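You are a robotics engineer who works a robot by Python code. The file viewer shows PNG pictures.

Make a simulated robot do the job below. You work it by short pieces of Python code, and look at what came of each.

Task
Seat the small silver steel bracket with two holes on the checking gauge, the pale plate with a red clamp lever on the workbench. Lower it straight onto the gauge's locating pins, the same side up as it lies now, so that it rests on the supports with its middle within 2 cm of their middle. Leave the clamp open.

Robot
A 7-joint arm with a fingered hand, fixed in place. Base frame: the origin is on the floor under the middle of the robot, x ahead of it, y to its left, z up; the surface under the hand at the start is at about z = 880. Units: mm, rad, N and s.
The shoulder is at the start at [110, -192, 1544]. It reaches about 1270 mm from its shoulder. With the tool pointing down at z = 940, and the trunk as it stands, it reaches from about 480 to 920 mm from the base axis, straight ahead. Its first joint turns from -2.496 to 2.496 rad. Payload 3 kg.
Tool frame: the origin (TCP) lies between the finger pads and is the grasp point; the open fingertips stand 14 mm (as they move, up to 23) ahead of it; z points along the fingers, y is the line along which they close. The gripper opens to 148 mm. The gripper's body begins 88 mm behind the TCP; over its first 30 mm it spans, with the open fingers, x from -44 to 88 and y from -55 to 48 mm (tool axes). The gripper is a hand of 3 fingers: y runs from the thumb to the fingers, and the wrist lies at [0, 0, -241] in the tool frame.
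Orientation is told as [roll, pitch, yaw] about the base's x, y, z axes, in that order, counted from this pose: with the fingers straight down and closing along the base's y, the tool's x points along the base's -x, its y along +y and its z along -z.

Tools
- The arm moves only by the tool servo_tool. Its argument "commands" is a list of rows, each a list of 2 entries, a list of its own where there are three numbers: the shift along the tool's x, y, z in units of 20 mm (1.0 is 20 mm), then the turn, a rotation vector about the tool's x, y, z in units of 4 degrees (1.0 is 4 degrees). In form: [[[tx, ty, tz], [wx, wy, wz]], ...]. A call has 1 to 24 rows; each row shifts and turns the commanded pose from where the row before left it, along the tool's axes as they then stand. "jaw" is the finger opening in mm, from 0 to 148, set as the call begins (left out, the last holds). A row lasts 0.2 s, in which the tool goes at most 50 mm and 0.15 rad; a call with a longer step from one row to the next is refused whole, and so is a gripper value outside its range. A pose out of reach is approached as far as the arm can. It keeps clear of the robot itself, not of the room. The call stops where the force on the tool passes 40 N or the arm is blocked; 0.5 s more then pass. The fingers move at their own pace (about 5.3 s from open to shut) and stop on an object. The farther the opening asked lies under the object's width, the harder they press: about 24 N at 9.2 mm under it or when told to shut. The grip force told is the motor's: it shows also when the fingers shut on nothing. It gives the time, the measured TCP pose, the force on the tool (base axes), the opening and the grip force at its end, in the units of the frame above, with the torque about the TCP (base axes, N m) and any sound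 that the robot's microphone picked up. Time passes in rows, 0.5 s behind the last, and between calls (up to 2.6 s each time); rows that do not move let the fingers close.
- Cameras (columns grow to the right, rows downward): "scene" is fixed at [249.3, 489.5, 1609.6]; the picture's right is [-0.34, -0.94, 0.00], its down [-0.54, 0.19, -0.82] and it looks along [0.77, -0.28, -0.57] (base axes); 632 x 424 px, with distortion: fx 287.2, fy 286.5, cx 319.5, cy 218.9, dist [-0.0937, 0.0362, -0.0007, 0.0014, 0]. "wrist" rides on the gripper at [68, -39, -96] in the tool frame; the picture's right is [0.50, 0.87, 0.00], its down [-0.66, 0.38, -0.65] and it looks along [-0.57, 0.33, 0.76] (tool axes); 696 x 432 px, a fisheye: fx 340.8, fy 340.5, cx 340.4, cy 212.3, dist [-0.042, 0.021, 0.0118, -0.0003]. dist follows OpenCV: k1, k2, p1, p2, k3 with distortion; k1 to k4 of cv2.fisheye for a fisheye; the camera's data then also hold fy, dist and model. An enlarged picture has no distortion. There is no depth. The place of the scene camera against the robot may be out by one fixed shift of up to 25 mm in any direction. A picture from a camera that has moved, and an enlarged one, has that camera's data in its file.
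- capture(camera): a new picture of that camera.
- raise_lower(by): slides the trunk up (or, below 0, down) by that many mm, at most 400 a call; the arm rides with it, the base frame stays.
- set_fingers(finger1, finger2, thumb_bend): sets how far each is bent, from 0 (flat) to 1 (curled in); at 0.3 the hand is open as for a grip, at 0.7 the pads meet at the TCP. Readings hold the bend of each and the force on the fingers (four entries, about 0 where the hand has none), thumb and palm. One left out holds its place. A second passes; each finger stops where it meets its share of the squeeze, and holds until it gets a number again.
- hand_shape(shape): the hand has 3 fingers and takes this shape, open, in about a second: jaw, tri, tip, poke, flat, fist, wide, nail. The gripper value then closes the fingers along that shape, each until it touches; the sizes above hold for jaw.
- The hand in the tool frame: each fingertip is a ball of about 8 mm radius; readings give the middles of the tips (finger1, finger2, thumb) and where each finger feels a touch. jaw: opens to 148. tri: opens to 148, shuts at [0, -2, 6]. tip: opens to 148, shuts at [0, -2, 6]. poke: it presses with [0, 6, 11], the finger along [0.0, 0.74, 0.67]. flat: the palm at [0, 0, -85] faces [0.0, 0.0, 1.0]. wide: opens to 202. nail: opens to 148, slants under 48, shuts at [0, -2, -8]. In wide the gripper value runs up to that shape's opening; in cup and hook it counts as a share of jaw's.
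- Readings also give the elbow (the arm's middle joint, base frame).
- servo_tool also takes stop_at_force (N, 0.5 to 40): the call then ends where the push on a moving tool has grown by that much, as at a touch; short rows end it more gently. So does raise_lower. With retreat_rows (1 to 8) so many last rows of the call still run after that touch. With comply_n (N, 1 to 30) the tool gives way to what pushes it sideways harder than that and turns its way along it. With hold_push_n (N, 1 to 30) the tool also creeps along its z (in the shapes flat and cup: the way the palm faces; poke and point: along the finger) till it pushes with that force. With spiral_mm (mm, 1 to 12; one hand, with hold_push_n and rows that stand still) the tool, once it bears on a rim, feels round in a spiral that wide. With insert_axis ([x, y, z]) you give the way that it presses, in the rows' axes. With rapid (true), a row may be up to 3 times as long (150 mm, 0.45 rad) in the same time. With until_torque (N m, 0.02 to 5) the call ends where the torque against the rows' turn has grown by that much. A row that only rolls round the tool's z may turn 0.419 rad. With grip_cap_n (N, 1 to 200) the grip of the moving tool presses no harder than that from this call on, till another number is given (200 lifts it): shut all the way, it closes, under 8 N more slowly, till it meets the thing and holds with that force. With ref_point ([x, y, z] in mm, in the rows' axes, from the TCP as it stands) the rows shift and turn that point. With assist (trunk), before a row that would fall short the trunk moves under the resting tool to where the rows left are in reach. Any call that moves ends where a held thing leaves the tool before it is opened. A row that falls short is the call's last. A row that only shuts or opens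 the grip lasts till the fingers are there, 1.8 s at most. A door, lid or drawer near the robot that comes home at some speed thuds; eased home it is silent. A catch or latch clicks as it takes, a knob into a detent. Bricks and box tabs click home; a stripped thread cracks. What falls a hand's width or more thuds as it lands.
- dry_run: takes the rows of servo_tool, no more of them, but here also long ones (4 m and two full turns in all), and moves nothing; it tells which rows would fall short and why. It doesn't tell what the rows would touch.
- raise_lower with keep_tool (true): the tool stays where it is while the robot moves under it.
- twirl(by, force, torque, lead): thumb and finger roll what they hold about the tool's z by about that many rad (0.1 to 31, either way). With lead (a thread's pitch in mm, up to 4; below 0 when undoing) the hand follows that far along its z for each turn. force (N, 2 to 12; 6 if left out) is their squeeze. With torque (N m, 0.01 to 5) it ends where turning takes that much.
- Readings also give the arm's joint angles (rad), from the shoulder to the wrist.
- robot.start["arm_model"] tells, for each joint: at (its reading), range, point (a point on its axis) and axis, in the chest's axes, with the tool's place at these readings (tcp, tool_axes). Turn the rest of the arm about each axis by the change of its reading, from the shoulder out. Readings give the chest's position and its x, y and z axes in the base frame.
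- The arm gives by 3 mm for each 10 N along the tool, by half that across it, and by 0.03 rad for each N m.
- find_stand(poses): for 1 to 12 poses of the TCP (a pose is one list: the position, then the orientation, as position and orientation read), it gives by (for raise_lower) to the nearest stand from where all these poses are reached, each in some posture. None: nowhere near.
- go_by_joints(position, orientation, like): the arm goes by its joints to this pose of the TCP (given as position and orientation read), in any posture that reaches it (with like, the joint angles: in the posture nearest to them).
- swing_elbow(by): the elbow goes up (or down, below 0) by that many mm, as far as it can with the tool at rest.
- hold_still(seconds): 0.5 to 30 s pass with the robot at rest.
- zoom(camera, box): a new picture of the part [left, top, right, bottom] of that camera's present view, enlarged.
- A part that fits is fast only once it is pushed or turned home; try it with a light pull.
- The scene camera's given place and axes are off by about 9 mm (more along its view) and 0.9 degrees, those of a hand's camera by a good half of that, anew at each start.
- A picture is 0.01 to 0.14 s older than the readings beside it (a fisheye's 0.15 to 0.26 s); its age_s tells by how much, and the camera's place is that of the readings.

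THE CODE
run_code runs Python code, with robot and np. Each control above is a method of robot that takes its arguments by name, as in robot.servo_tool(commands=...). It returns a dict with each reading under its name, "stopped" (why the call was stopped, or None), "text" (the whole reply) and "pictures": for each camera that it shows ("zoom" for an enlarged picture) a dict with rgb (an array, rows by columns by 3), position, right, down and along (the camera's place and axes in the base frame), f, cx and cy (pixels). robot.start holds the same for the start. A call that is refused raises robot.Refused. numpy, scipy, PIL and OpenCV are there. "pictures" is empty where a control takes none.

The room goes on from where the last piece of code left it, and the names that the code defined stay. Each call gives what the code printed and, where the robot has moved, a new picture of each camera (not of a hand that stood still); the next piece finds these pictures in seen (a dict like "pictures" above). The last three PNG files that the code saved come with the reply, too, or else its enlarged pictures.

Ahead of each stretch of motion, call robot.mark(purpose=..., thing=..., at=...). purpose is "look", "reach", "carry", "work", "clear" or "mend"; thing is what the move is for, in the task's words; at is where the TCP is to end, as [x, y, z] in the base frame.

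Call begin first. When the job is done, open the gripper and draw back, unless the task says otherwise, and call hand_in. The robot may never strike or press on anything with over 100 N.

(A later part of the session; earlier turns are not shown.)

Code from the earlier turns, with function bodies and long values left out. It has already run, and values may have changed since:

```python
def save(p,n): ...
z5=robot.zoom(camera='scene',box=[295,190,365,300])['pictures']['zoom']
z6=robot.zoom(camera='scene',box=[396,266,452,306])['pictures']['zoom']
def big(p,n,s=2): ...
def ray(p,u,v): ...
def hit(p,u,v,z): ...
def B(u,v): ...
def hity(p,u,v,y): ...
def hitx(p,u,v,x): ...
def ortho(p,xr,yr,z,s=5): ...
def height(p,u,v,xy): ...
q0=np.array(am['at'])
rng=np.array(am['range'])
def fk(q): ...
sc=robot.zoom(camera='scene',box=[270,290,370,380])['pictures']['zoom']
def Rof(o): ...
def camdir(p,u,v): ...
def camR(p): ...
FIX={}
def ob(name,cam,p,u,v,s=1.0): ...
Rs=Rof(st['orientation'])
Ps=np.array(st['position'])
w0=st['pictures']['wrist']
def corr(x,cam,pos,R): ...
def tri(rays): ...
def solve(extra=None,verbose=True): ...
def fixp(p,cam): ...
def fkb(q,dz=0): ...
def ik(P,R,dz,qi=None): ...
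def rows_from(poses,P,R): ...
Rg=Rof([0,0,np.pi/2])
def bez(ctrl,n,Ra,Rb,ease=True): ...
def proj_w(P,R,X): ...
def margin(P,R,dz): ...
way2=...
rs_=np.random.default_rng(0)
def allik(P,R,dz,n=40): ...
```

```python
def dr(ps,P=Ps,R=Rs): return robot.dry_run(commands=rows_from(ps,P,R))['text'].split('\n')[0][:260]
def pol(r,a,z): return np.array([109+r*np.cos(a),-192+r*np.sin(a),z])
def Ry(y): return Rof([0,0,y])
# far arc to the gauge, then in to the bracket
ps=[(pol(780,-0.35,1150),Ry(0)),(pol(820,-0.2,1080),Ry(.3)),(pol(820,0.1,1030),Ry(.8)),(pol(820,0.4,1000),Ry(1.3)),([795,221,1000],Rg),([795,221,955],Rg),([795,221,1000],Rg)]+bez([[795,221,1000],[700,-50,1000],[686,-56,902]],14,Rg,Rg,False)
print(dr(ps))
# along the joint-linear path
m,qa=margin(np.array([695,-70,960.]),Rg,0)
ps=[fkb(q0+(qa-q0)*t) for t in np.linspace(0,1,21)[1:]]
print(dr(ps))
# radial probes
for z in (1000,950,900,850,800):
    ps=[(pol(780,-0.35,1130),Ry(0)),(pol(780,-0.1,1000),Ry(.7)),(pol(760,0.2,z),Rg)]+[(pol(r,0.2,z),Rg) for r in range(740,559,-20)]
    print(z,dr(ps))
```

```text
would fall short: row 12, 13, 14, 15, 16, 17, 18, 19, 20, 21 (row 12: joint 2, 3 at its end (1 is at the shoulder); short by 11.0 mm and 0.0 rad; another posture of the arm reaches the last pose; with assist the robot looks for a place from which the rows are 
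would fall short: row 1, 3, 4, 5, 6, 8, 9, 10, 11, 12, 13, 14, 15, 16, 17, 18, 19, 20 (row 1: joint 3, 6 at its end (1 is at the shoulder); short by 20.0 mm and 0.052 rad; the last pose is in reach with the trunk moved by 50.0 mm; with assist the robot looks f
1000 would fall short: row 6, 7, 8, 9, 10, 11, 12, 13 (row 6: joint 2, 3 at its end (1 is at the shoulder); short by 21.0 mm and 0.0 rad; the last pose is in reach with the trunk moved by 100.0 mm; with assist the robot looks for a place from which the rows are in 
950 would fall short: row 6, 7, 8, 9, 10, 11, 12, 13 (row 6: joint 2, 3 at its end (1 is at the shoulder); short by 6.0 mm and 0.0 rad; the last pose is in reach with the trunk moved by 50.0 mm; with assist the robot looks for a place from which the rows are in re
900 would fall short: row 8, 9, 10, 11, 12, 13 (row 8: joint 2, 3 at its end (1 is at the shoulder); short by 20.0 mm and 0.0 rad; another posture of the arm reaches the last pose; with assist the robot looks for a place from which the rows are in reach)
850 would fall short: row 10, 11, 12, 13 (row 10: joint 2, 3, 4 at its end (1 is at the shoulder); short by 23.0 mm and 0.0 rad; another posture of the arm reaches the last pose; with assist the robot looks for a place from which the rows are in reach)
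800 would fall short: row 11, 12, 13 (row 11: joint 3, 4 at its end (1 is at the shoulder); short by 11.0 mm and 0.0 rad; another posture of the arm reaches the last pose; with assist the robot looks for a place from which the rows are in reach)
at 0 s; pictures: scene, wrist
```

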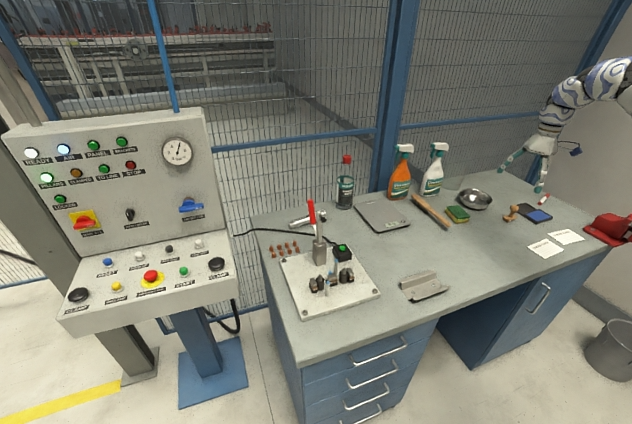

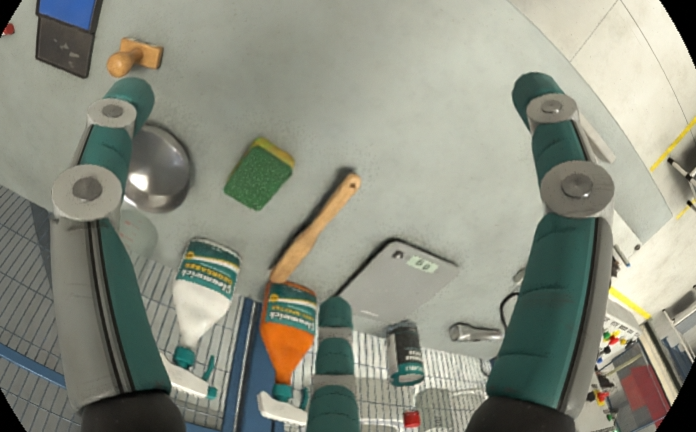

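```python
for r_,z in ((721,1000),(706,950),(680,900),(643,850),(611,800)):
    print(r_,z,margin(pol(r_,0.2,z),Rg,0))
for z in (800,770,740,710,680):
    ps=[(pol(780,-0.35,1130),Ry(0)),(pol(780,-0.1,1000),Ry(.7)),(pol(740,0.2,880),Rg),(pol(690,0.2,z),Rg)]+[(pol(r,0.2,z),Rg) for r in range(680,519,-10)]
    print(z,dr(ps))
for z in (1050,1000,955,900,850,800):
    ps=[(pol(780,-0.35,1130),Ry(0)),(pol(780,-0.1,1000),Ry(.7)),(pol(740,0.5,z),Rg)]+[(pol(r,0.54,z),Rg) for r in range(740,881,10)]
    print('out',z,dr(ps))
```

```text
721 1000 (np.float64(0.13425964495936854), array([ 0.52,  0.51, -0.49, -0.03, -0.03, -0.47, -2.67]))
706 950 (np.float64(0.1586015147995152), array([ 0.48,  0.49, -0.47, -0.05, -0.09, -0.43, -2.66]))
680 900 (np.float64(0.1808434434523416), array([ 0.45,  0.46, -0.45, -0.08, -0.15, -0.38, -2.64]))
643 850 (np.float64(0.184657984288253), array([ 0.44,  0.44, -0.44, -0.11, -0.24, -0.32, -2.57]))
611 800 (np.float64(0.17447640492306885), array([ 0.46,  0.4 , -0.45, -0.12, -0.39, -0.29, -2.47]))
800 would fall short: row 13, 14, 15, 16, 17, 18, 19, 20, 21 (row 13: joint 3, 4 at its end (1 is at the shoulder); short by 11.0 mm and 0.0 rad; another posture of the arm reaches the last pose; with assist the robot looks for a place from which the rows are in r
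770 would fall short: row 14, 15, 16, 17, 18, 19, 20, 21 (row 14: joint 3, 4 at its end (1 is at the shoulder); short by 4.0 mm and 0.0 rad; another posture of the arm reaches the last pose; with assist the robot looks for a place from which the rows are in reach)
740 would fall short: row 17, 18, 19, 20, 21 (row 17: joint 3, 4 at its end (1 is at the shoulder); short by 11.0 mm and 0.0 rad; another posture of the arm reaches the last pose; with assist the robot looks for a place from which the rows are in reach)
710 would fall short: row 19, 20, 21 (row 19: joint 3, 4 at its end (1 is at the shoulder); short by 10.0 mm and 0.0 rad; another posture of the arm reaches the last pose; with assist the robot looks for a place from which the rows are in reach)
680 would fall short: row 21 (row 21: joint 3, 4 at its end (1 is at the shoulder); short by 6.0 mm and 0.0 rad; another posture of the arm reaches the last pose; with assist the robot looks for a place from which the rows are in reach)
out 1050 would fall short: row 3, 15, 16, 17, 18 (row 3: joint 2, 3 at its end (1 is at the shoulder); short by 216.0 mm and 0.419 rad; no clear posture reaches the last pose from here; it does with the tool turned by [0.0, -0.262, 0.0] rad about the base axes; with as
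out 1000 would fall short: row 15, 16, 17, 18 (row 15: the arm can't take that pose from this posture; short by 9.0 mm and 0.0 rad; no clear posture reaches the last pose from here; it does with the tool turned by [0.0, -0.262, 0.0] rad about the base axes; with assist
out 955 would fall short: row 14, 15, 16, 17, 18 (row 14: the arm can't take that pose from this posture; short by 6.0 mm and 0.0 rad; no clear posture reaches the last pose from here; it does with the tool turned by [0.0, -0.262, 0.0] rad about the base axes; with as
out 900 would fall short: row 13, 14, 15, 16, 17, 18 (row 13: the arm can't take that pose from this posture; short by 9.0 mm and 0.0 rad; no clear posture reaches the last pose from here; it does with the tool turned by [0.0, -0.262, 0.0] rad about the base axes; wit
out 850 would fall short: row 11, 12, 13, 14, 15, 16, 17, 18 (row 11: the arm can't take that pose from this posture; short by 4.0 mm and 0.0 rad; no clear posture reaches the last pose from here; it does with the tool turned by [0.0, -0.524, 0.0] rad about the base a
out 800 would fall short: row 10, 11, 12, 13, 14, 15, 16, 17, 18 (row 10: the arm can't take that pose from this posture; short by 12.0 mm and 0.0 rad; no clear posture reaches the last pose from here; it does with the tool turned by [0.0, -0.524, 0.0] rad about the b
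at 0 s; pictures: scene, wrist
```

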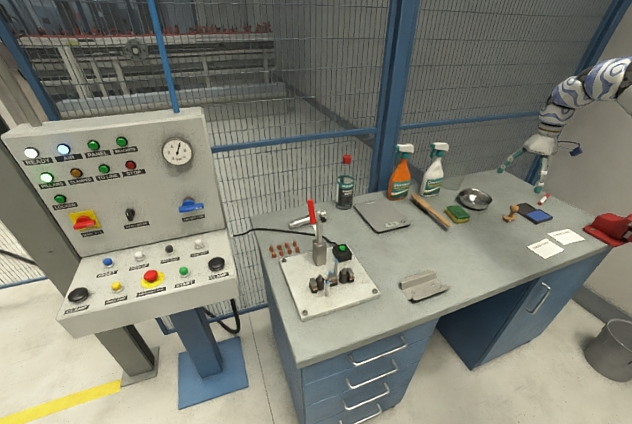

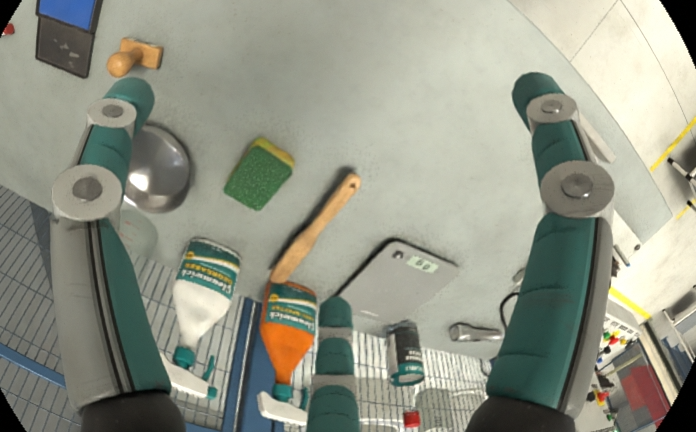

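```python
for r_ in (735,745,755,765):
    A=pol(r_,-0.28,1130)
    ps=bez([Ps,pol(r_+5,-0.35,1175),A],6,Rs,Ry(0.4))+[(A-[0,0,d],Ry(0.4)) for d in range(25,201,25)]
    ps+=bez([A-[0,0,200],[800,-200,820],[715,-105,785]],7,Ry(0.4),Rg,False)+[([686,-56,745],Rg),([686,-56,700],Rg)]
    print(r_,A,dr(ps))
```

```text
735 [ 815.38 -395.12 1130.  ] every row is in reach
745 [ 824.99 -397.88 1130.  ] every row is in reach
755 [ 834.6  -400.65 1130.  ] every row is in reach
765 [ 844.21 -403.41 1130.  ] every row is in reach
at 0 s; pictures: scene, wrist
```

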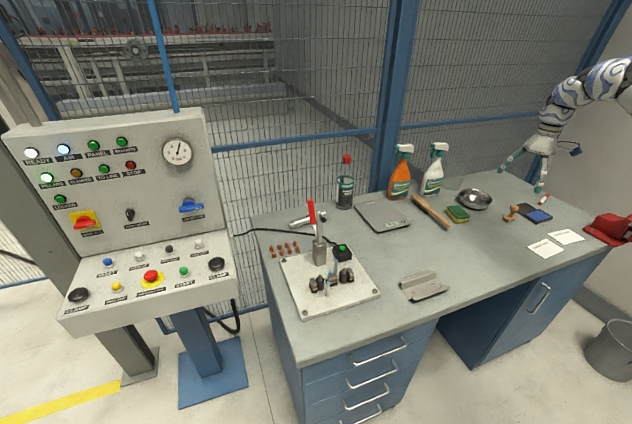

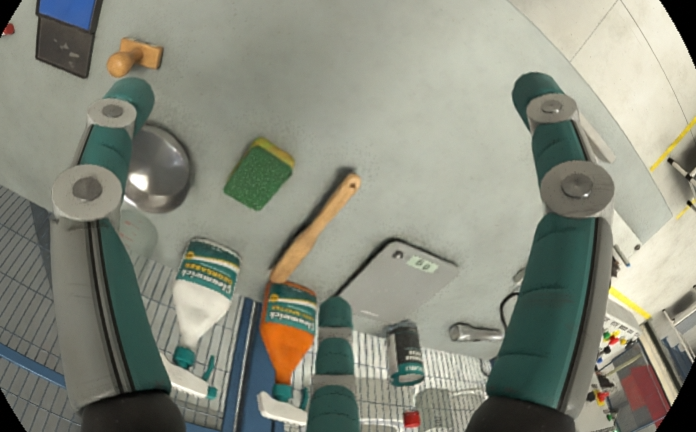

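```python
np.set_printoptions(precision=2,suppress=True,linewidth=160)
cmdP,cmdR=Ps.copy(),Rs.copy()
def go(ps,**kw):
    global cmdP,cmdR,last
    r=robot.servo_tool(commands=rows_from(ps,cmdP,cmdR),**kw); last=r
    cmdP,cmdR=np.array(ps[-1][0],float),ps[-1][1]
    print(r['text']); return r
A=pol(742,-0.27,1125)
robot.mark(purpose='reach',thing='small silver steel bracket',at=[686,-56,902])
r=go(bez([Ps,pol(747,-0.35,1175),A],6,Rs,Ry(0.4)))
print(A)
if not r['stopped']:
    r=robot.raise_lower(by=200,keep_tool=True); last=r; print(r['text'])
```

```text
clock: 2.5
position: [823.7, -389.4, 1126.6]
orientation: [0.0, -0.001, 0.398]
force: [-0.5, 0.5, 0.6]
torque: [-0.01, 0.04, 0.01]
gripper_width: 147.6
grasp_force: 0.1
shape: jaw
bend: [0.3, 0.3, 0.3]
finger forces: [0.0, 0.1, 0.1, 0.0, 0.0, 0.0]
fingertips: [[71.0, 40.6, 6.1], [-71.0, 40.7, 6.4], [-0.2, -81.4, 6.3]]
joint angles: [1.208, 0.579, -0.62, 0.051, 0.162, -0.607, -1.902]
elbow: [560.8, -403.2, 1425.8]
joints allow a turn about the tool's z of: [4.887, -1.047]
trunk travel left (down, up): [-662.0, 228.0]
chest position: [1.9, -3.6, 1459.8]
chest axes: [[1.0, 0.0, -0.0019], [0.0, 1.0, 0.0022], [0.0019, -0.0022, 1.0]]
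[ 824.12 -389.91 1125.  ]
clock: 5.9
position: [823.4, -389.8, 1126.9]
orientation: [0.0, -0.001, 0.398]
force: [0.1, 0.5, 0.3]
torque: [-0.05, -0.01, 0.0]
gripper_width: 147.6
grasp_force: 0.1
shape: jaw
bend: [0.3, 0.3, 0.3]
finger forces: [0.0, 0.0, 0.0, 0.1, 0.0, 0.0]
fingertips: [[71.0, 40.6, 6.1], [-71.0, 40.7, 6.4], [-0.2, -81.4, 6.3]]
joint angles: [1.08, 0.541, -0.557, -0.072, 0.047, -0.435, -1.95]
elbow: [584.1, -391.0, 1530.3]
trunk travel left (down, up): [-862.0, 28.0]
chest position: [3.1, -3.8, 1656.4]
chest axes: [[1.0, 0.0, -0.002], [0.0, 1.0, 0.0022], [0.002, -0.0022, 1.0]]
at 6 s; pictures: scene, wrist
```

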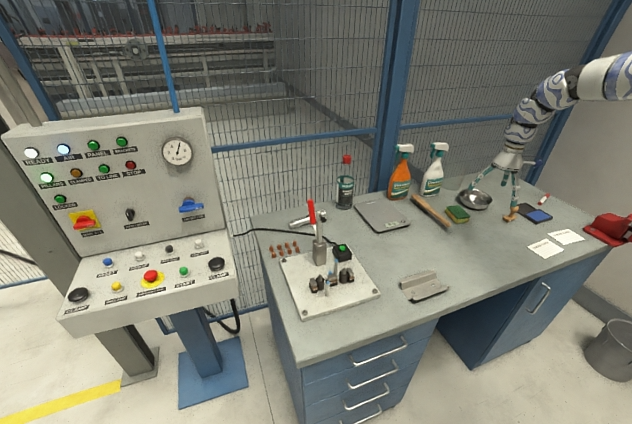

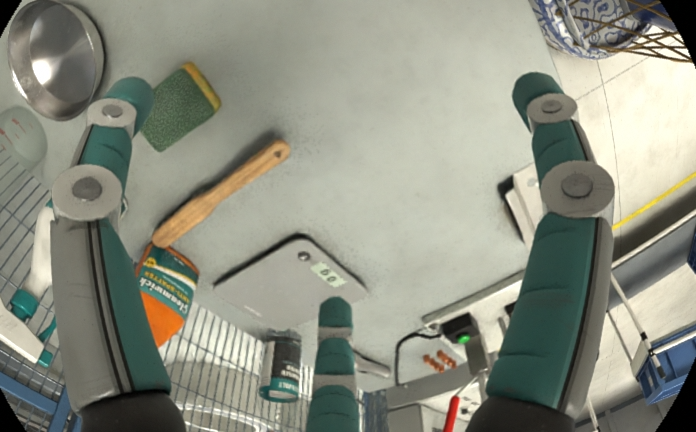

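```python
w1a=robot.zoom(camera='wrist',box=[220,135,400,315])['pictures']['zoom']; big(w1a,'a.png')
w1b=robot.zoom(camera='wrist',box=[410,150,560,370])['pictures']['zoom']; big(w1b,'b.png')
print(w1a['position'])
leg2=bez([cmdP,[800,-210,1020],[716,-105,988]],13,cmdR,Rg)
print(dr(leg2+[([686,-56,945],Rg),([686,-56,900],Rg)],cmdP,cmdR))
```

```text
[ 776.  -453.1 1223.9]
every row is in reach
at 6 s; pictures: scene, wrist, a.png, b.png
```

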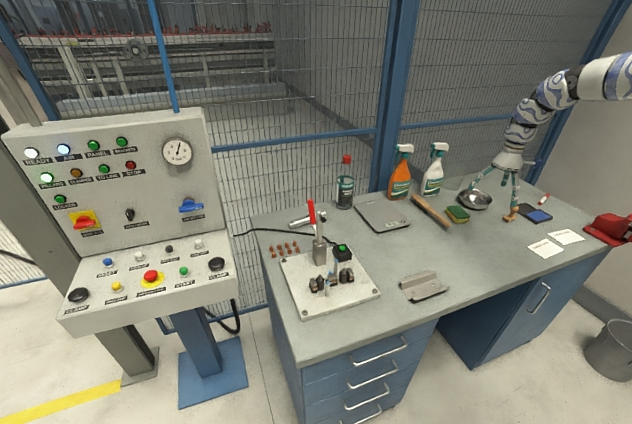

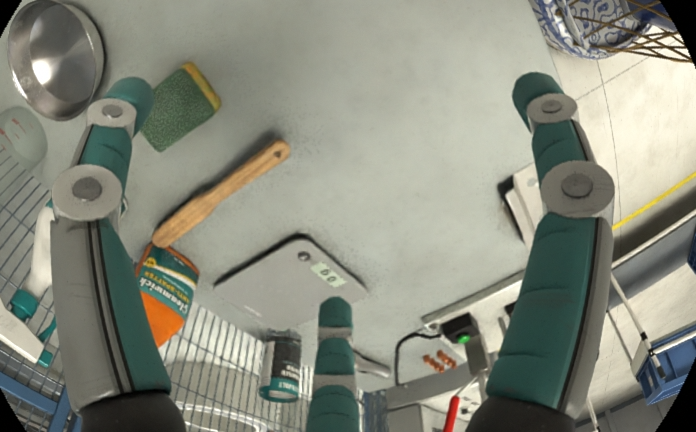

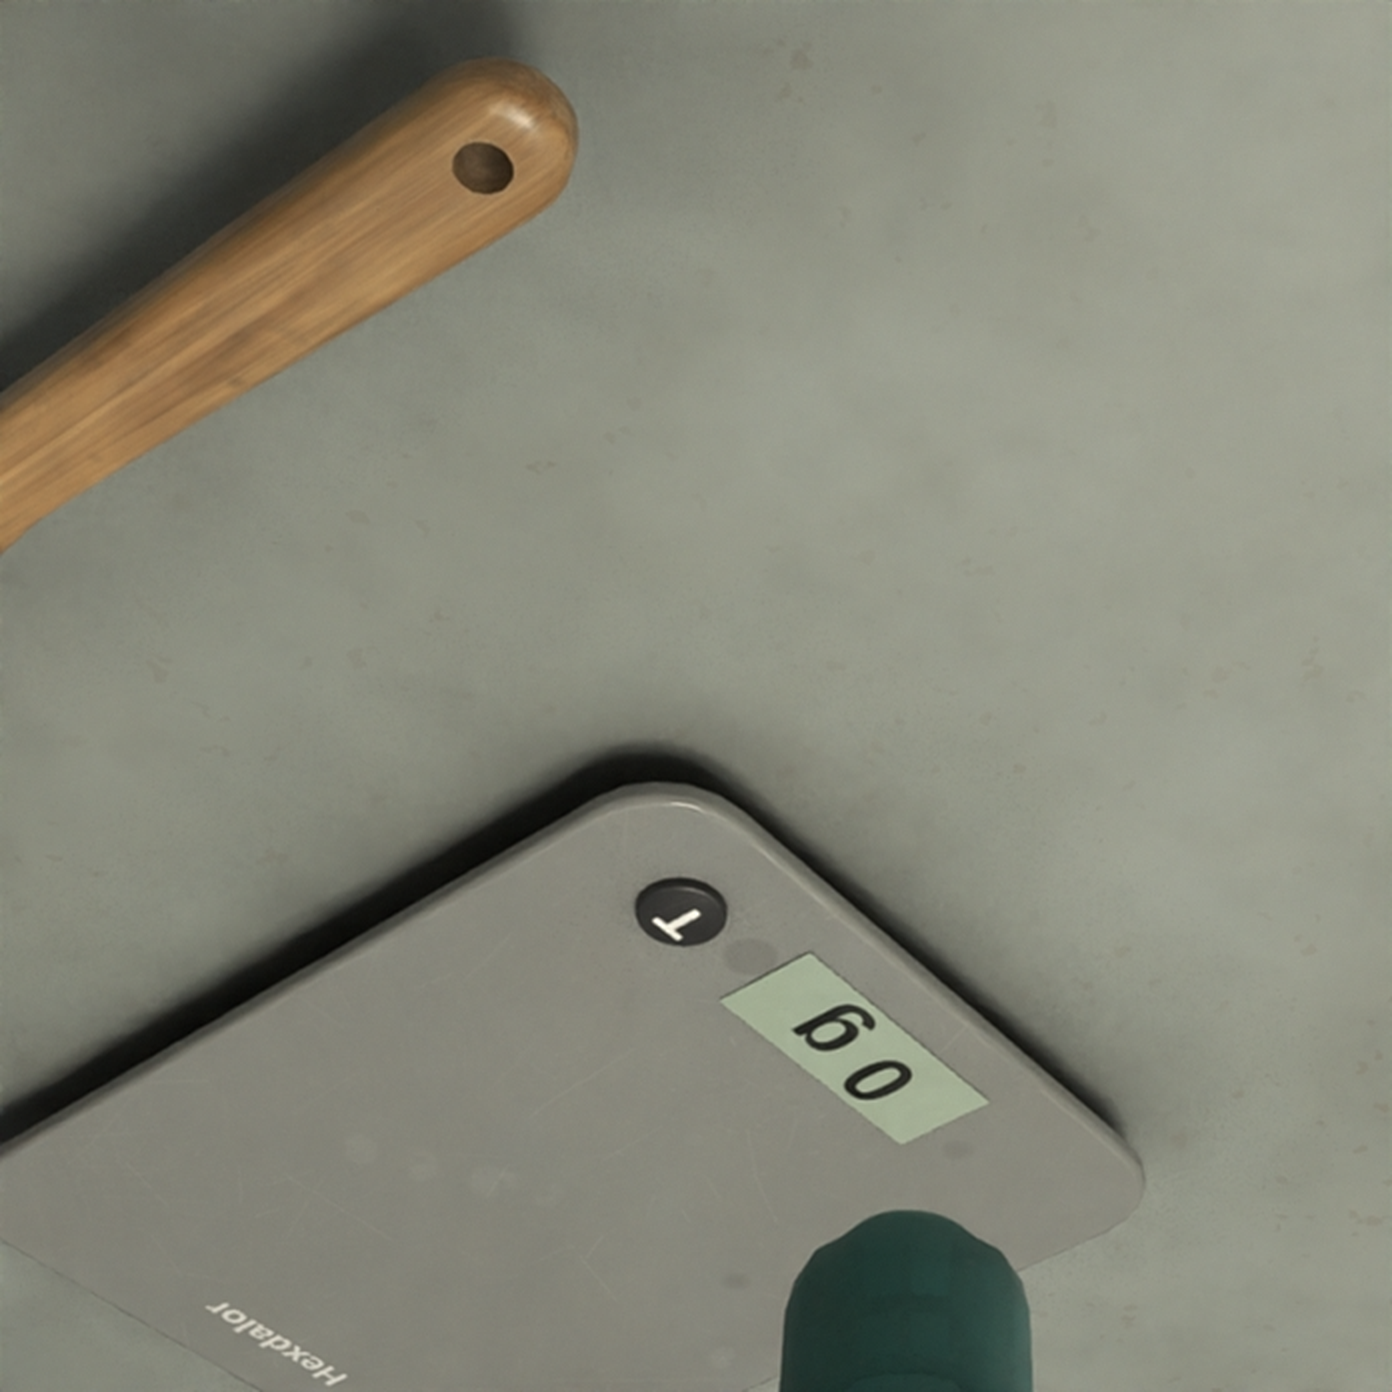

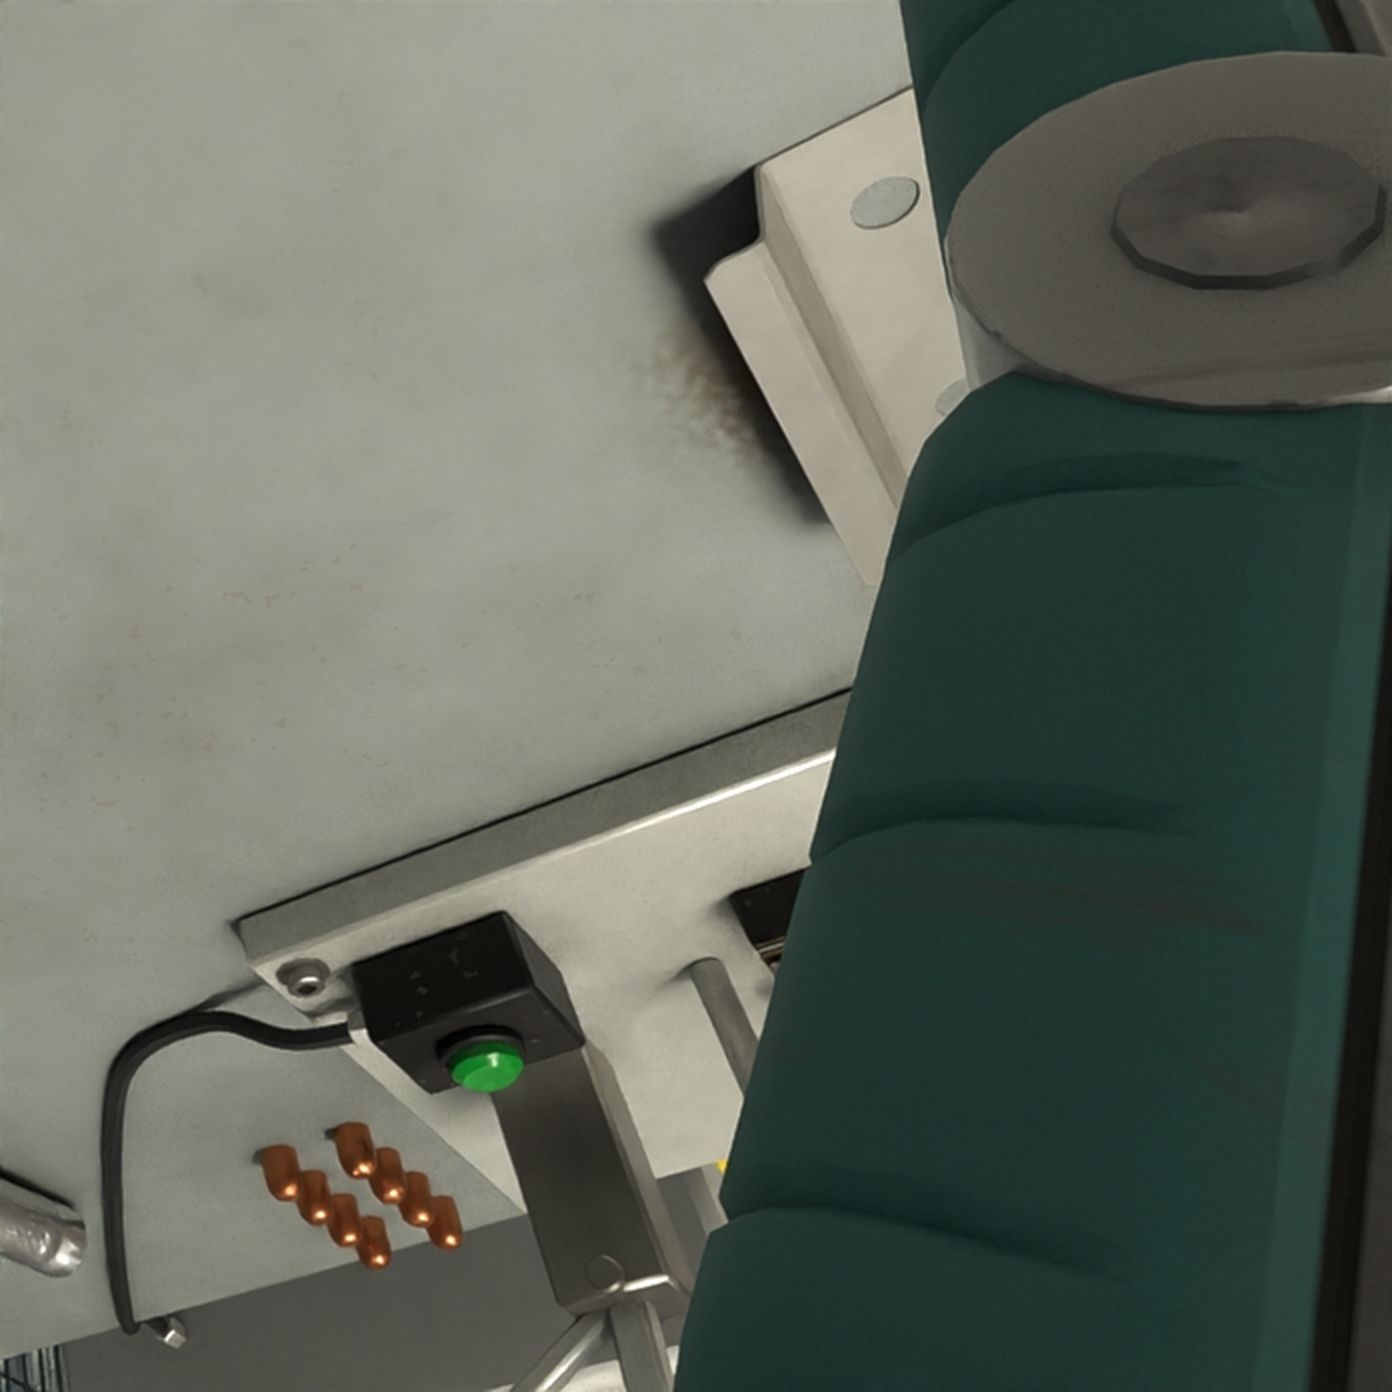

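```python
for n,a in [('brush',(483,168)),('d1',(812,952)),('d2',(990,1102)),('d3',(904,1145)),('d4',(719,999))]: ob(n,'w',w1a,*a)
ob('h2','w',w1b,885,203); ob('h2','s',z6,813,410); ob('h1','s',z6,401,546)
ob('green','w',w1b,488,1073,2); ob('green','s',z5,726,437,2)
robot.mark(purpose='reach',thing='small silver steel bracket',at=[686,-56,902])
r=go(leg2); r2=r
```

```text
clock: 9.0
position: [716.1, -104.6, 989.7]
orientation: [0.002, -0.001, 1.567]
force: [-0.3, 0.9, 0.4]
torque: [-0.03, 0.02, 0.0]
gripper_width: 147.6
grasp_force: 0.1
shape: jaw
bend: [0.3, 0.3, 0.3]
finger forces: [0.1, 0.0, 0.0, 0.0, 0.1, 0.0]
fingertips: [[71.0, 40.6, 6.1], [-71.0, 40.7, 6.4], [-0.2, -81.4, 6.3]]
joint angles: [0.595, 0.607, -0.635, -0.276, 0.443, -0.197, -2.845]
elbow: [589.6, -138.4, 1502.6]
joints allow a turn about the tool's z of: [5.76, -0.175]
trunk travel left (down, up): [-862.0, 28.0]
chest position: [3.6, -2.1, 1659.3]
chest axes: [[1.0, 0.0, -0.002], [0.0, 1.0, 0.0013], [0.002, -0.0013, 1.0]]
at 9 s; pictures: scene, wrist
```

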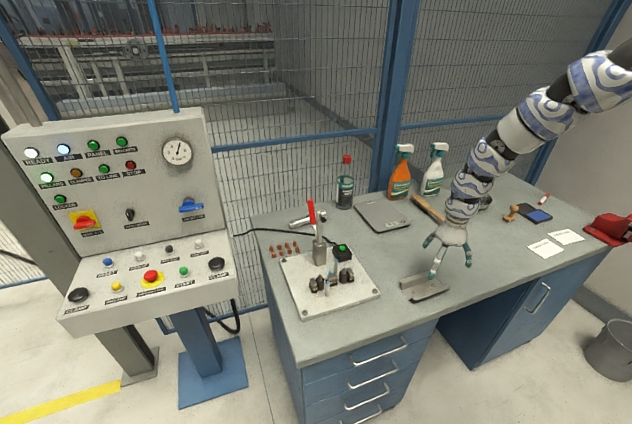

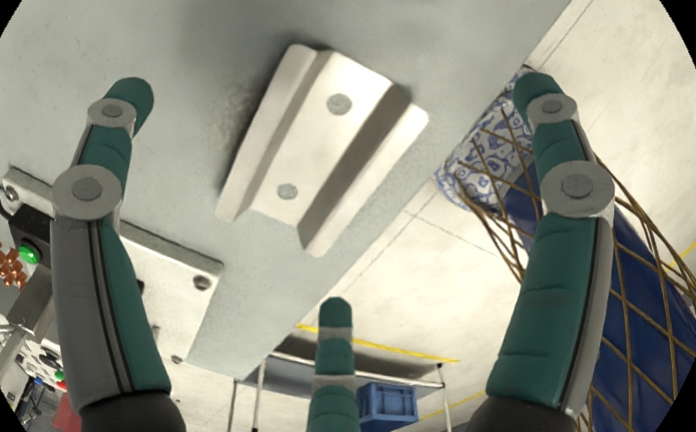

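```python
w2a=robot.zoom(camera='wrist',box=[205,35,440,270])['pictures']['zoom']; big(w2a,'a.png')
w2b=robot.zoom(camera='wrist',box=[130,250,270,390])['pictures']['zoom']; big(w2b,'b.png')
rr=robot.zoom(camera='scene',box=[400,222,490,286]); s2a=rr['pictures']['zoom']; big(s2a,'c.png')
w2=seen['wrist']
print(w2a['position'],w2['position'],r2['pictures'].keys(),rr['text'])
```

```text
[ 754.3 -173.  1085.4] [ 754.3 -173.  1085.4] dict_keys([]) 6.33 times; it has an f, cx and cy of its own
at 9 s; pictures: a.png, b.png, c.png
```

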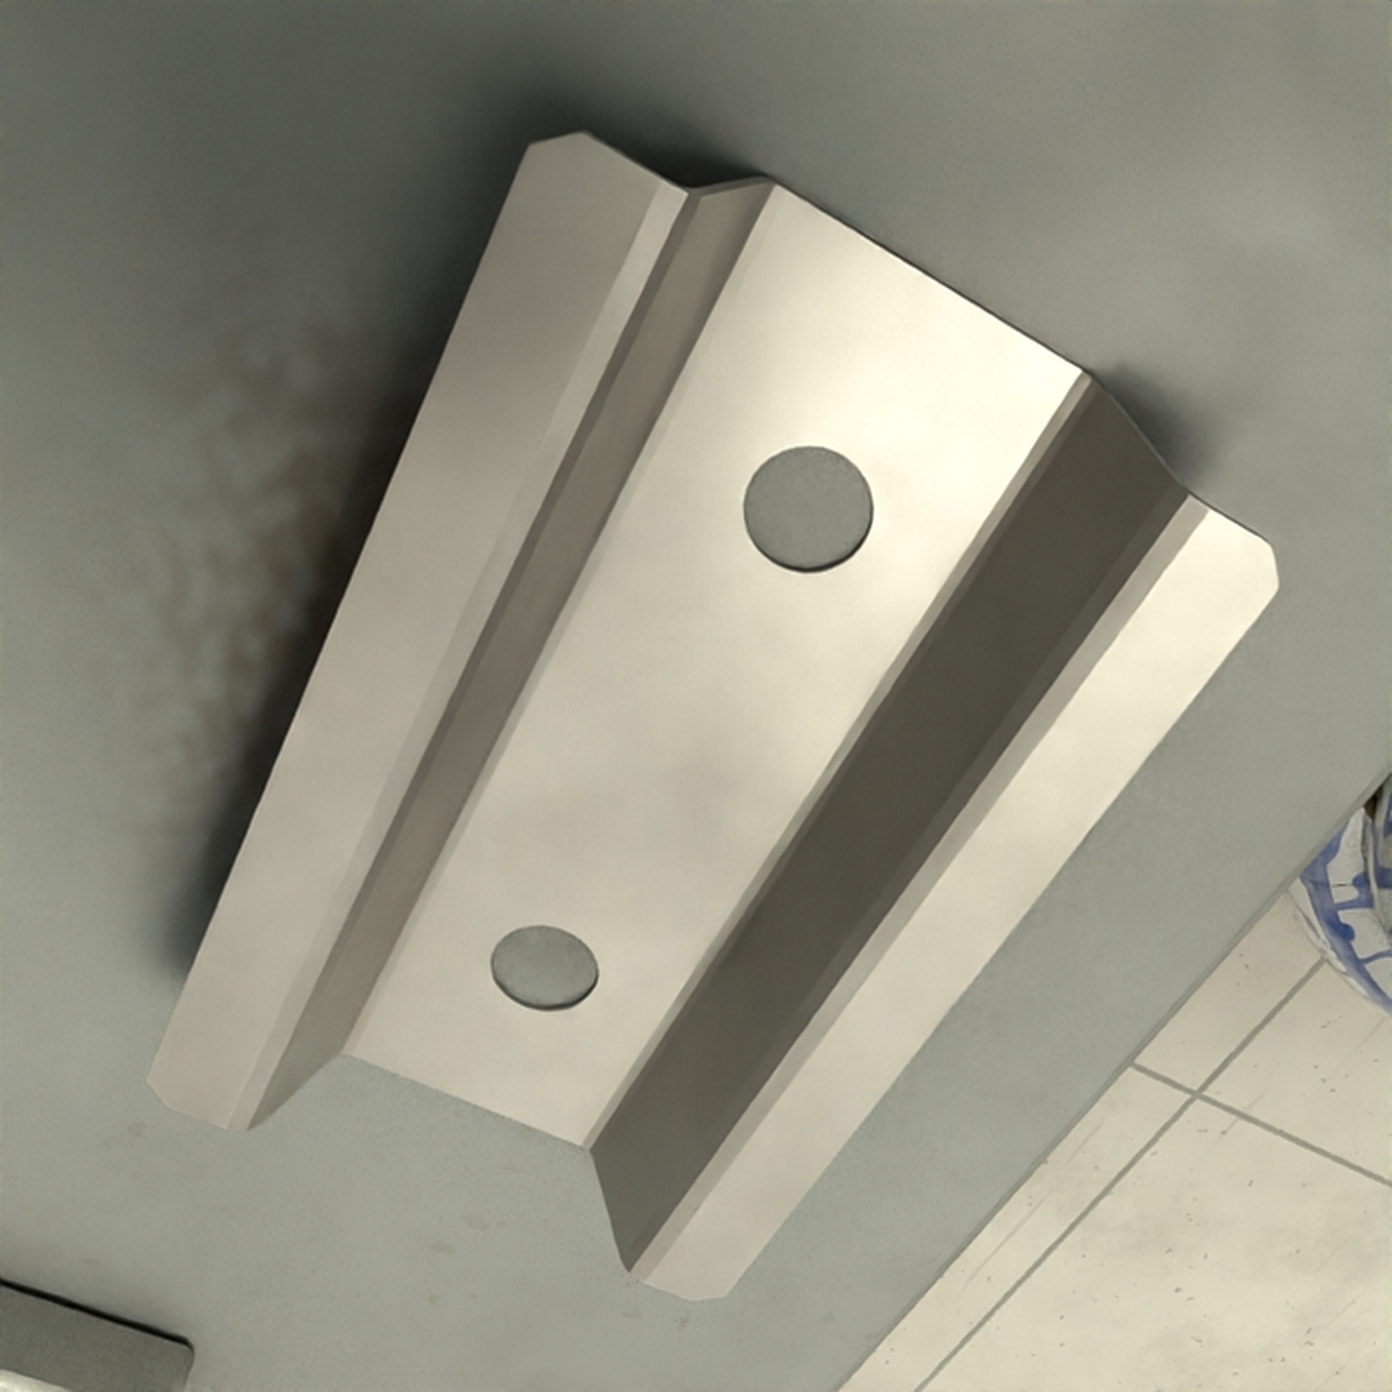

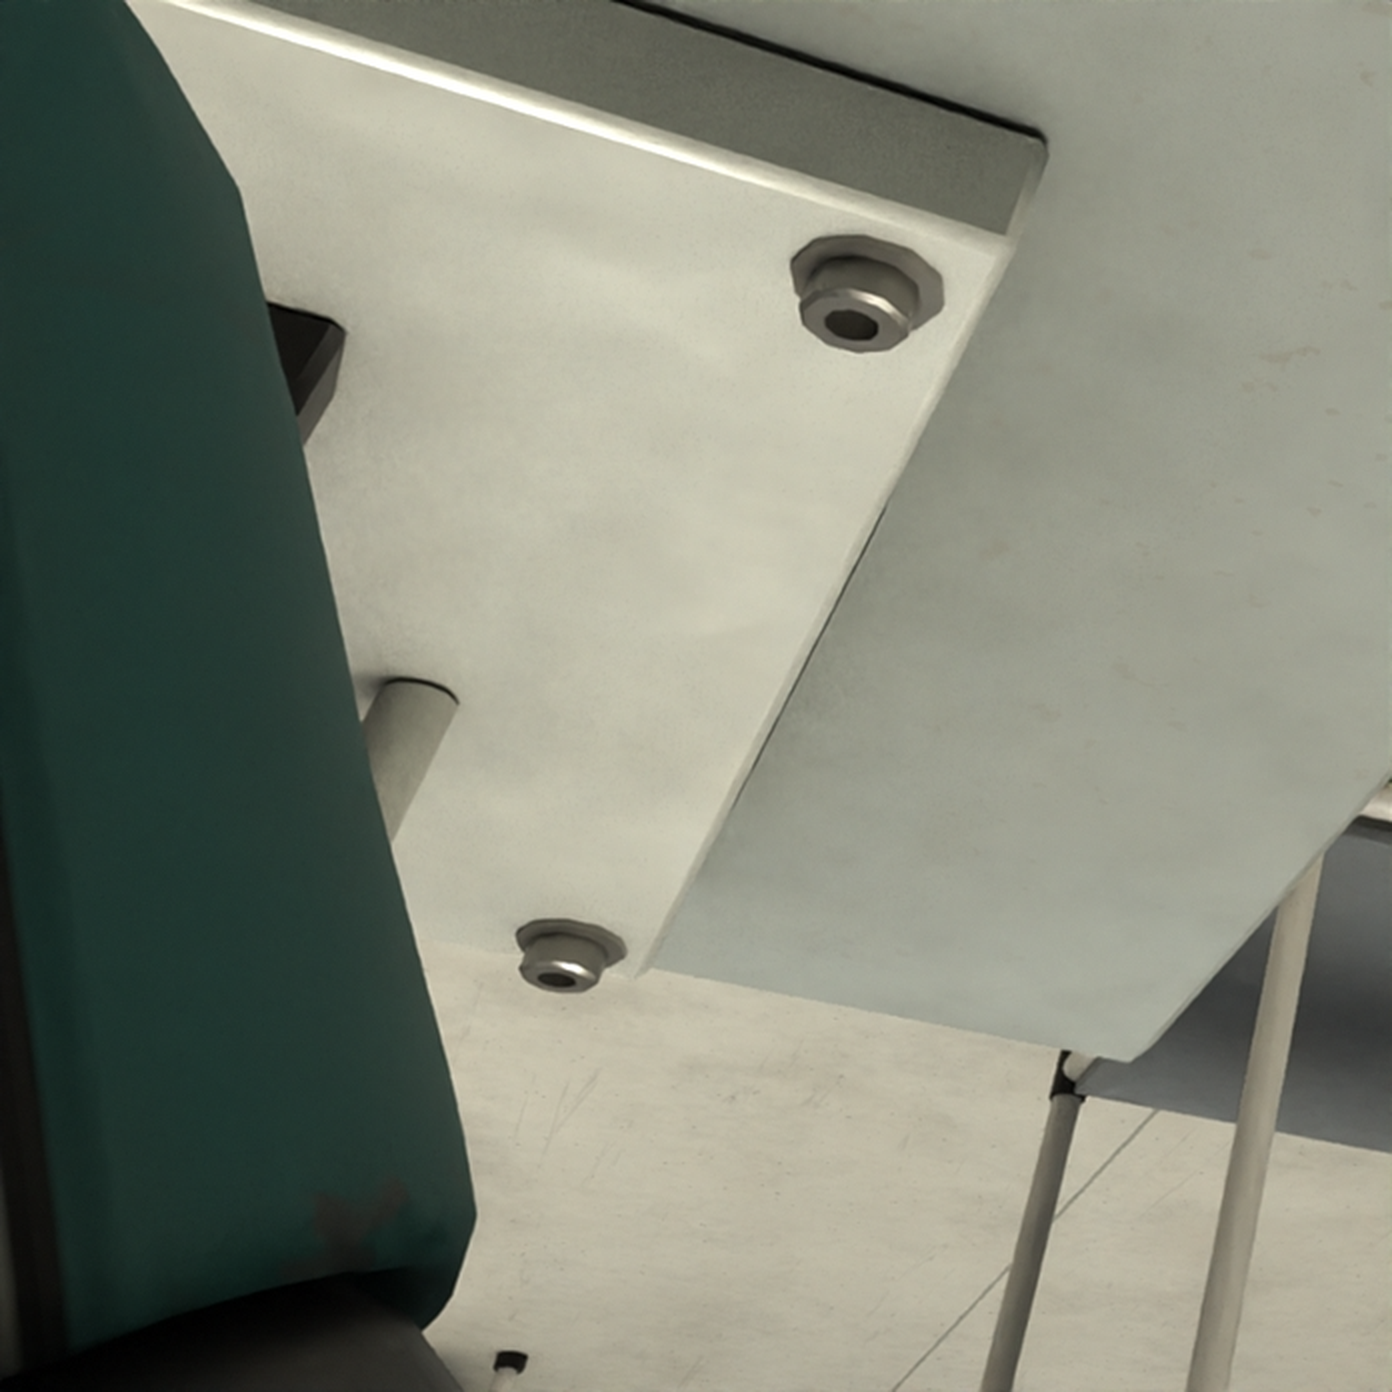

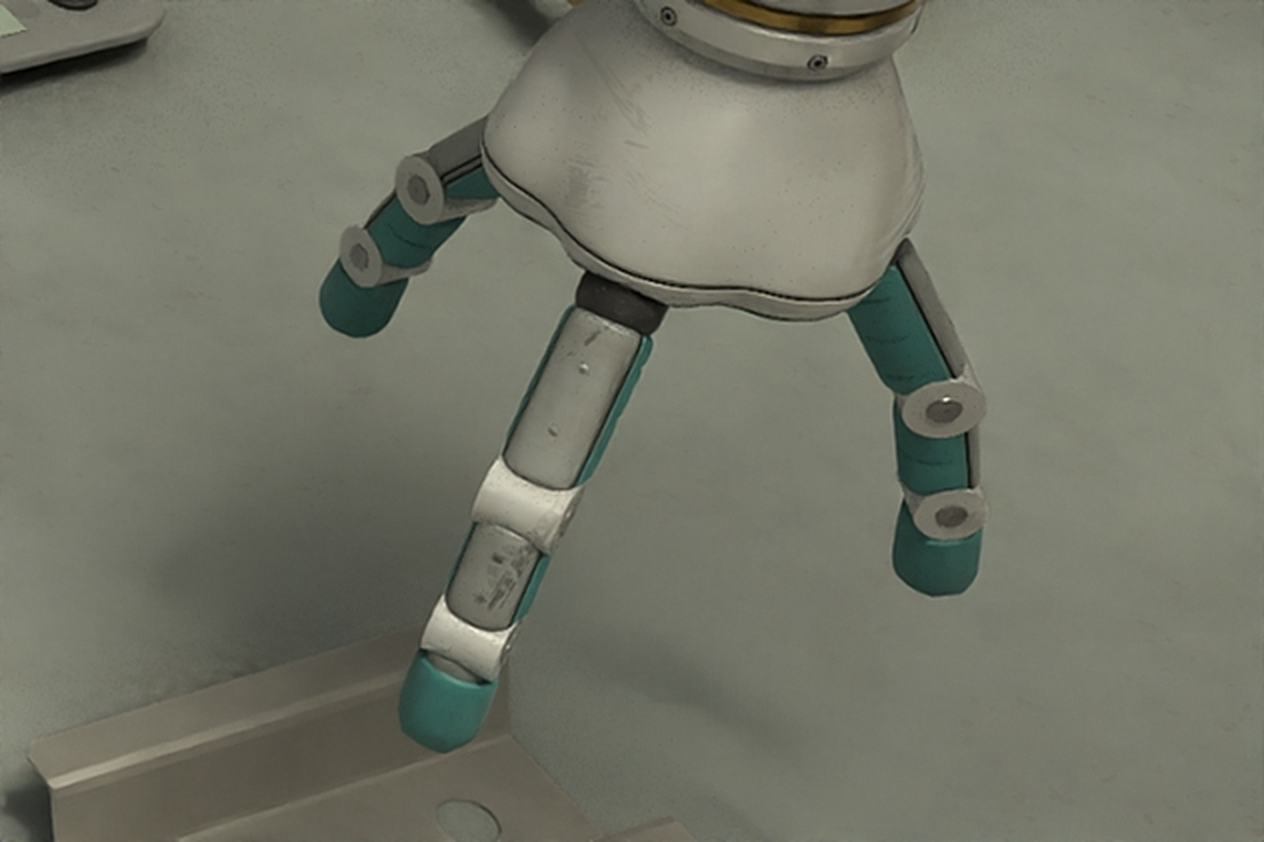

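```python
for n,a in [('h2',(808,510)),('h1',(544.5,968)),('bNR',(1279,586)),('bNL',(727,1296)),('bFR',(529,146)),('bFL',(146,1081))]: ob(n,'w',w2a,*a,0.6)
ob('bFR','w',w1b,705,282); ob('bFL','w',w1b,863,584); ob('bFR','s',z6,800,76,1.5); ob('bFL','s',z6,123,286,1.5)
ob('screw2','w',w2b,852,326); ob('screw2','s',sc,1126,5,1.5); ob('screw1','w',w2b,556,980); ob('corner','w',w2b,1135,1058,3)
P2,R2=np.array(r2['position']),Rof(r2['orientation'])
for n,t in zip(('f1_2','f2_2','th_2'),r2['fingertips']): FIX[n]=P2+R2@np.array(t)
ob('f1_2','s',s2a,937,556,2); ob('f2_2','s',s2a,443,711,2); ob('th_2','s',s2a,359,298,2)
CX,PT=solve()
print('holes mid',(PT['h1']+PT['h2'])/2,np.linalg.norm(PT['h1']-PT['h2']))
print('flange mid',sum(PT[k] for k in ('bNR','bNL','bFR','bFL'))/4)
# finger1 joints
er=np.array([np.cos(np.pi/6),0.5,0]); et=np.array([-0.5,np.cos(np.pi/6),0])
def infinger(p,cam,uv,off,P=P2,R=R2):
    pos,Rc=corr(CX,cam,np.array(p['position']),camR(p)); o=R.T@(pos-P); d=R.T@Rc@camdir(p,*B(*uv))
    X=o+d*(off-o@et)/(d@et); return np.array([X@er,X[2]]).round(1)
print([infinger(s2a,'s',uv,o) for uv,o in (((944,409),10),((951,516),9),((937,556),0))])
print([infinger(w2,'w',uv,o) for uv,o in (((1154,372),-10),((1102,213),-9),((1070,190),0))])
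```

```text
cost 26.0817049926158 scene [ 9.66  6.98 14.38] [-0.7   0.98  0.11] wrist [2.68 2.52 3.1 ] [0.41 0.06 0.18]
brush [ 935.8 -345.2  920.3] [0.9 0.9 1.1] [0.7, 0.5, 0.3]
d1 [1020.9 -168.9  899.3] [1.  1.2 1.3] [0.8, 0.4, 1.0]
d2 [1020.6 -109.4  899.7] [1.  1.3 1.3] [0.8, 0.4, 0.9]
d3 [1043.4 -109.6  900.6] [1.1 1.3 1.4] [0.9, 0.2, 0.8]
d4 [1044.5 -169.1  899.5] [1.1 1.3 1.3] [0.8, 0.4, 0.4]
logo [1207.5 -138.9  900.4] [2.  1.9 2.1] [0.2, 0.2]
pen [ 939.7 -934.7  886.9] [3.4 5.6 4.3] [0.1, 0.1]
spot [ 932.8 -836.9  882.1] [2.3 2.8 2.4] [0.2, 0.2]
pad1 [ 835.  -868.9  890.6] [2.3 3.8 3.3] [0.1, 0.1]
pentxt [ 953.  -975.9  896.9] [3.9 6.8 4.8] [0.0, 0.0]
sens1 [779.5 249.  962.7] [1.4 1.5 1.2] [0.7, 0.7]
screw1 [741.5 333.  908.9] [1.5 1.7 1.3] [1.7, 1.9, 0.2]
corner [618.7 394.5 880.4] [1.7 2.1 1.5] [1.8, 1.9, 0.3]
bNL [663.4   7.6 906.5] [0.8 1.  1. ] [1.8, 0.7, 0.9]
bNR [ 663.9 -124.9  905.2] [0.6 0.6 1. ] [0.2, 0.6, 0.3]
h2 [708.7 -98.3 881.8] [0.6 0.7 0.9] [1.3, 0.7, 0.4]
h1 [708.4 -18.7 882.3] [0.7 0.8 1. ] [0.2, 0.1]
green [927.  134.6 941.9] [1.6 1.8 1.7] [0.2, 0.2]
bFR [ 753.6 -124.4  905.2] [0.6 0.7 1.1] [0.6, 1.1, 0.6]
bFL [753.    8.2 906. ] [0.8 1.  1.1] [0.5, 0.7, 0.3]
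screw2 [742.4 105.3 908.1] [1.  1.3 1.1] [0.3, 0.5]
f1_0 [0.9, 0.5]
f2_0 [0.5, 1.1]
th_0 [1.7]
f1_2 [1.6]
f2_2 [1.7]
th_2 [0.9]
holes mid [708.54 -58.49 882.02] 79.65205490982913
flange mid [708.49 -58.37 905.7 ]
[array([ 66.8, -45.9]), array([ 78.3, -13.4]), array([83.6,  7.3])]
[array([ 65.6, -48.5]), array([ 76.9, -17.1]), array([82.5,  6.5])]
at 9 s; pictures: none, as the robot has not moved
```

```python
Rb=Rof([0,0,np.pi/2+0.006])
G=np.array([686.7,-58.7,903.5])
leg3=bez([cmdP,[G[0],G[1],962],[G[0],G[1],932]],7,cmdR,Rb)+[([G[0],G[1],z],Rb) for z in (925,918,912,907,G[2])]
t=dr(leg3,cmdP,cmdR); print(t)
if t.startswith('every'):
    robot.mark(purpose='reach',thing='small silver steel bracket',at=list(map(float,G)))
    r3=go(leg3)
```

```text
every row is in reach
clock: 11.9
position: [688.4, -60.1, 904.4]
orientation: [0.0, 0.0, 1.576]
force: [-0.1, -0.8, 0.4]
torque: [0.01, -0.01, -0.01]
gripper_width: 147.6
grasp_force: 0.0
shape: jaw
bend: [0.3, 0.3, 0.3]
finger forces: [0.1, 0.0, 0.0, 0.0, 0.0, 0.0]
fingertips: [[71.0, 40.6, 6.1], [-71.0, 40.7, 6.4], [-0.2, -81.4, 6.3]]
joint angles: [0.504, 0.513, -0.536, -0.253, -0.065, -0.18, -2.524]
elbow: [587.1, -128.1, 1426.6]
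joints allow a turn about the tool's z of: [5.585, -0.524]
trunk travel left (down, up): [-862.0, 28.0]
chest position: [3.6, -1.8, 1659.8]
chest axes: [[1.0, -0.0001, -0.0021], [0.0001, 1.0, 0.0012], [0.0021, -0.0012, 1.0]]
at 12 s; pictures: scene, wrist
```

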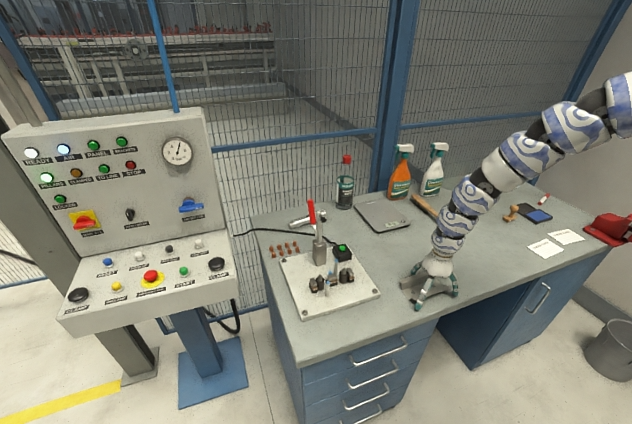

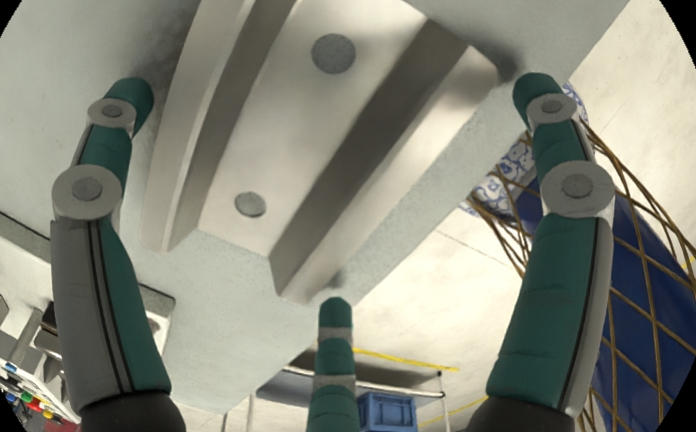

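```python
w3a=robot.zoom(camera='wrist',box=[130,10,520,320])['pictures']['zoom']; big(w3a,'a.png')
s3a=robot.zoom(camera='scene',box=[392,255,468,315])['pictures']['zoom']; big(s3a,'b.png')
TC_R=Rs.T@camR(w0); TC_p=Rs.T@(w0['position']-Ps)
def toolpose(p):
    R=camR(p)@TC_R.T; return np.array(p['position'])-R@TC_p,R
print(toolpose(w3a)[0])
def proj(p,cam,X):
    q=fixp(p,cam); d=np.array(X)-q['position']; a=d@q['along']
    return (np.array([d@q['right']/a*q['f']+q['cx'],d@q['down']/a*q['f']+q['cy']])+0.5)*2-0.5
for n in ('h1','h2','bNR','bNL','bFL','bFR'): print(n,proj(w3a,'w',PT[n]))
```

```text
[685.5  -59.38 905.64]
h1 [522.17 882.16]
h2 [748.72 446.5 ]
bNR [1252.21  503.51]
bNL [ 678.27 1156.01]
bFL [148.2  985.94]
bFR [ 368.89 -158.98]
at 12 s; pictures: a.png, b.png
```

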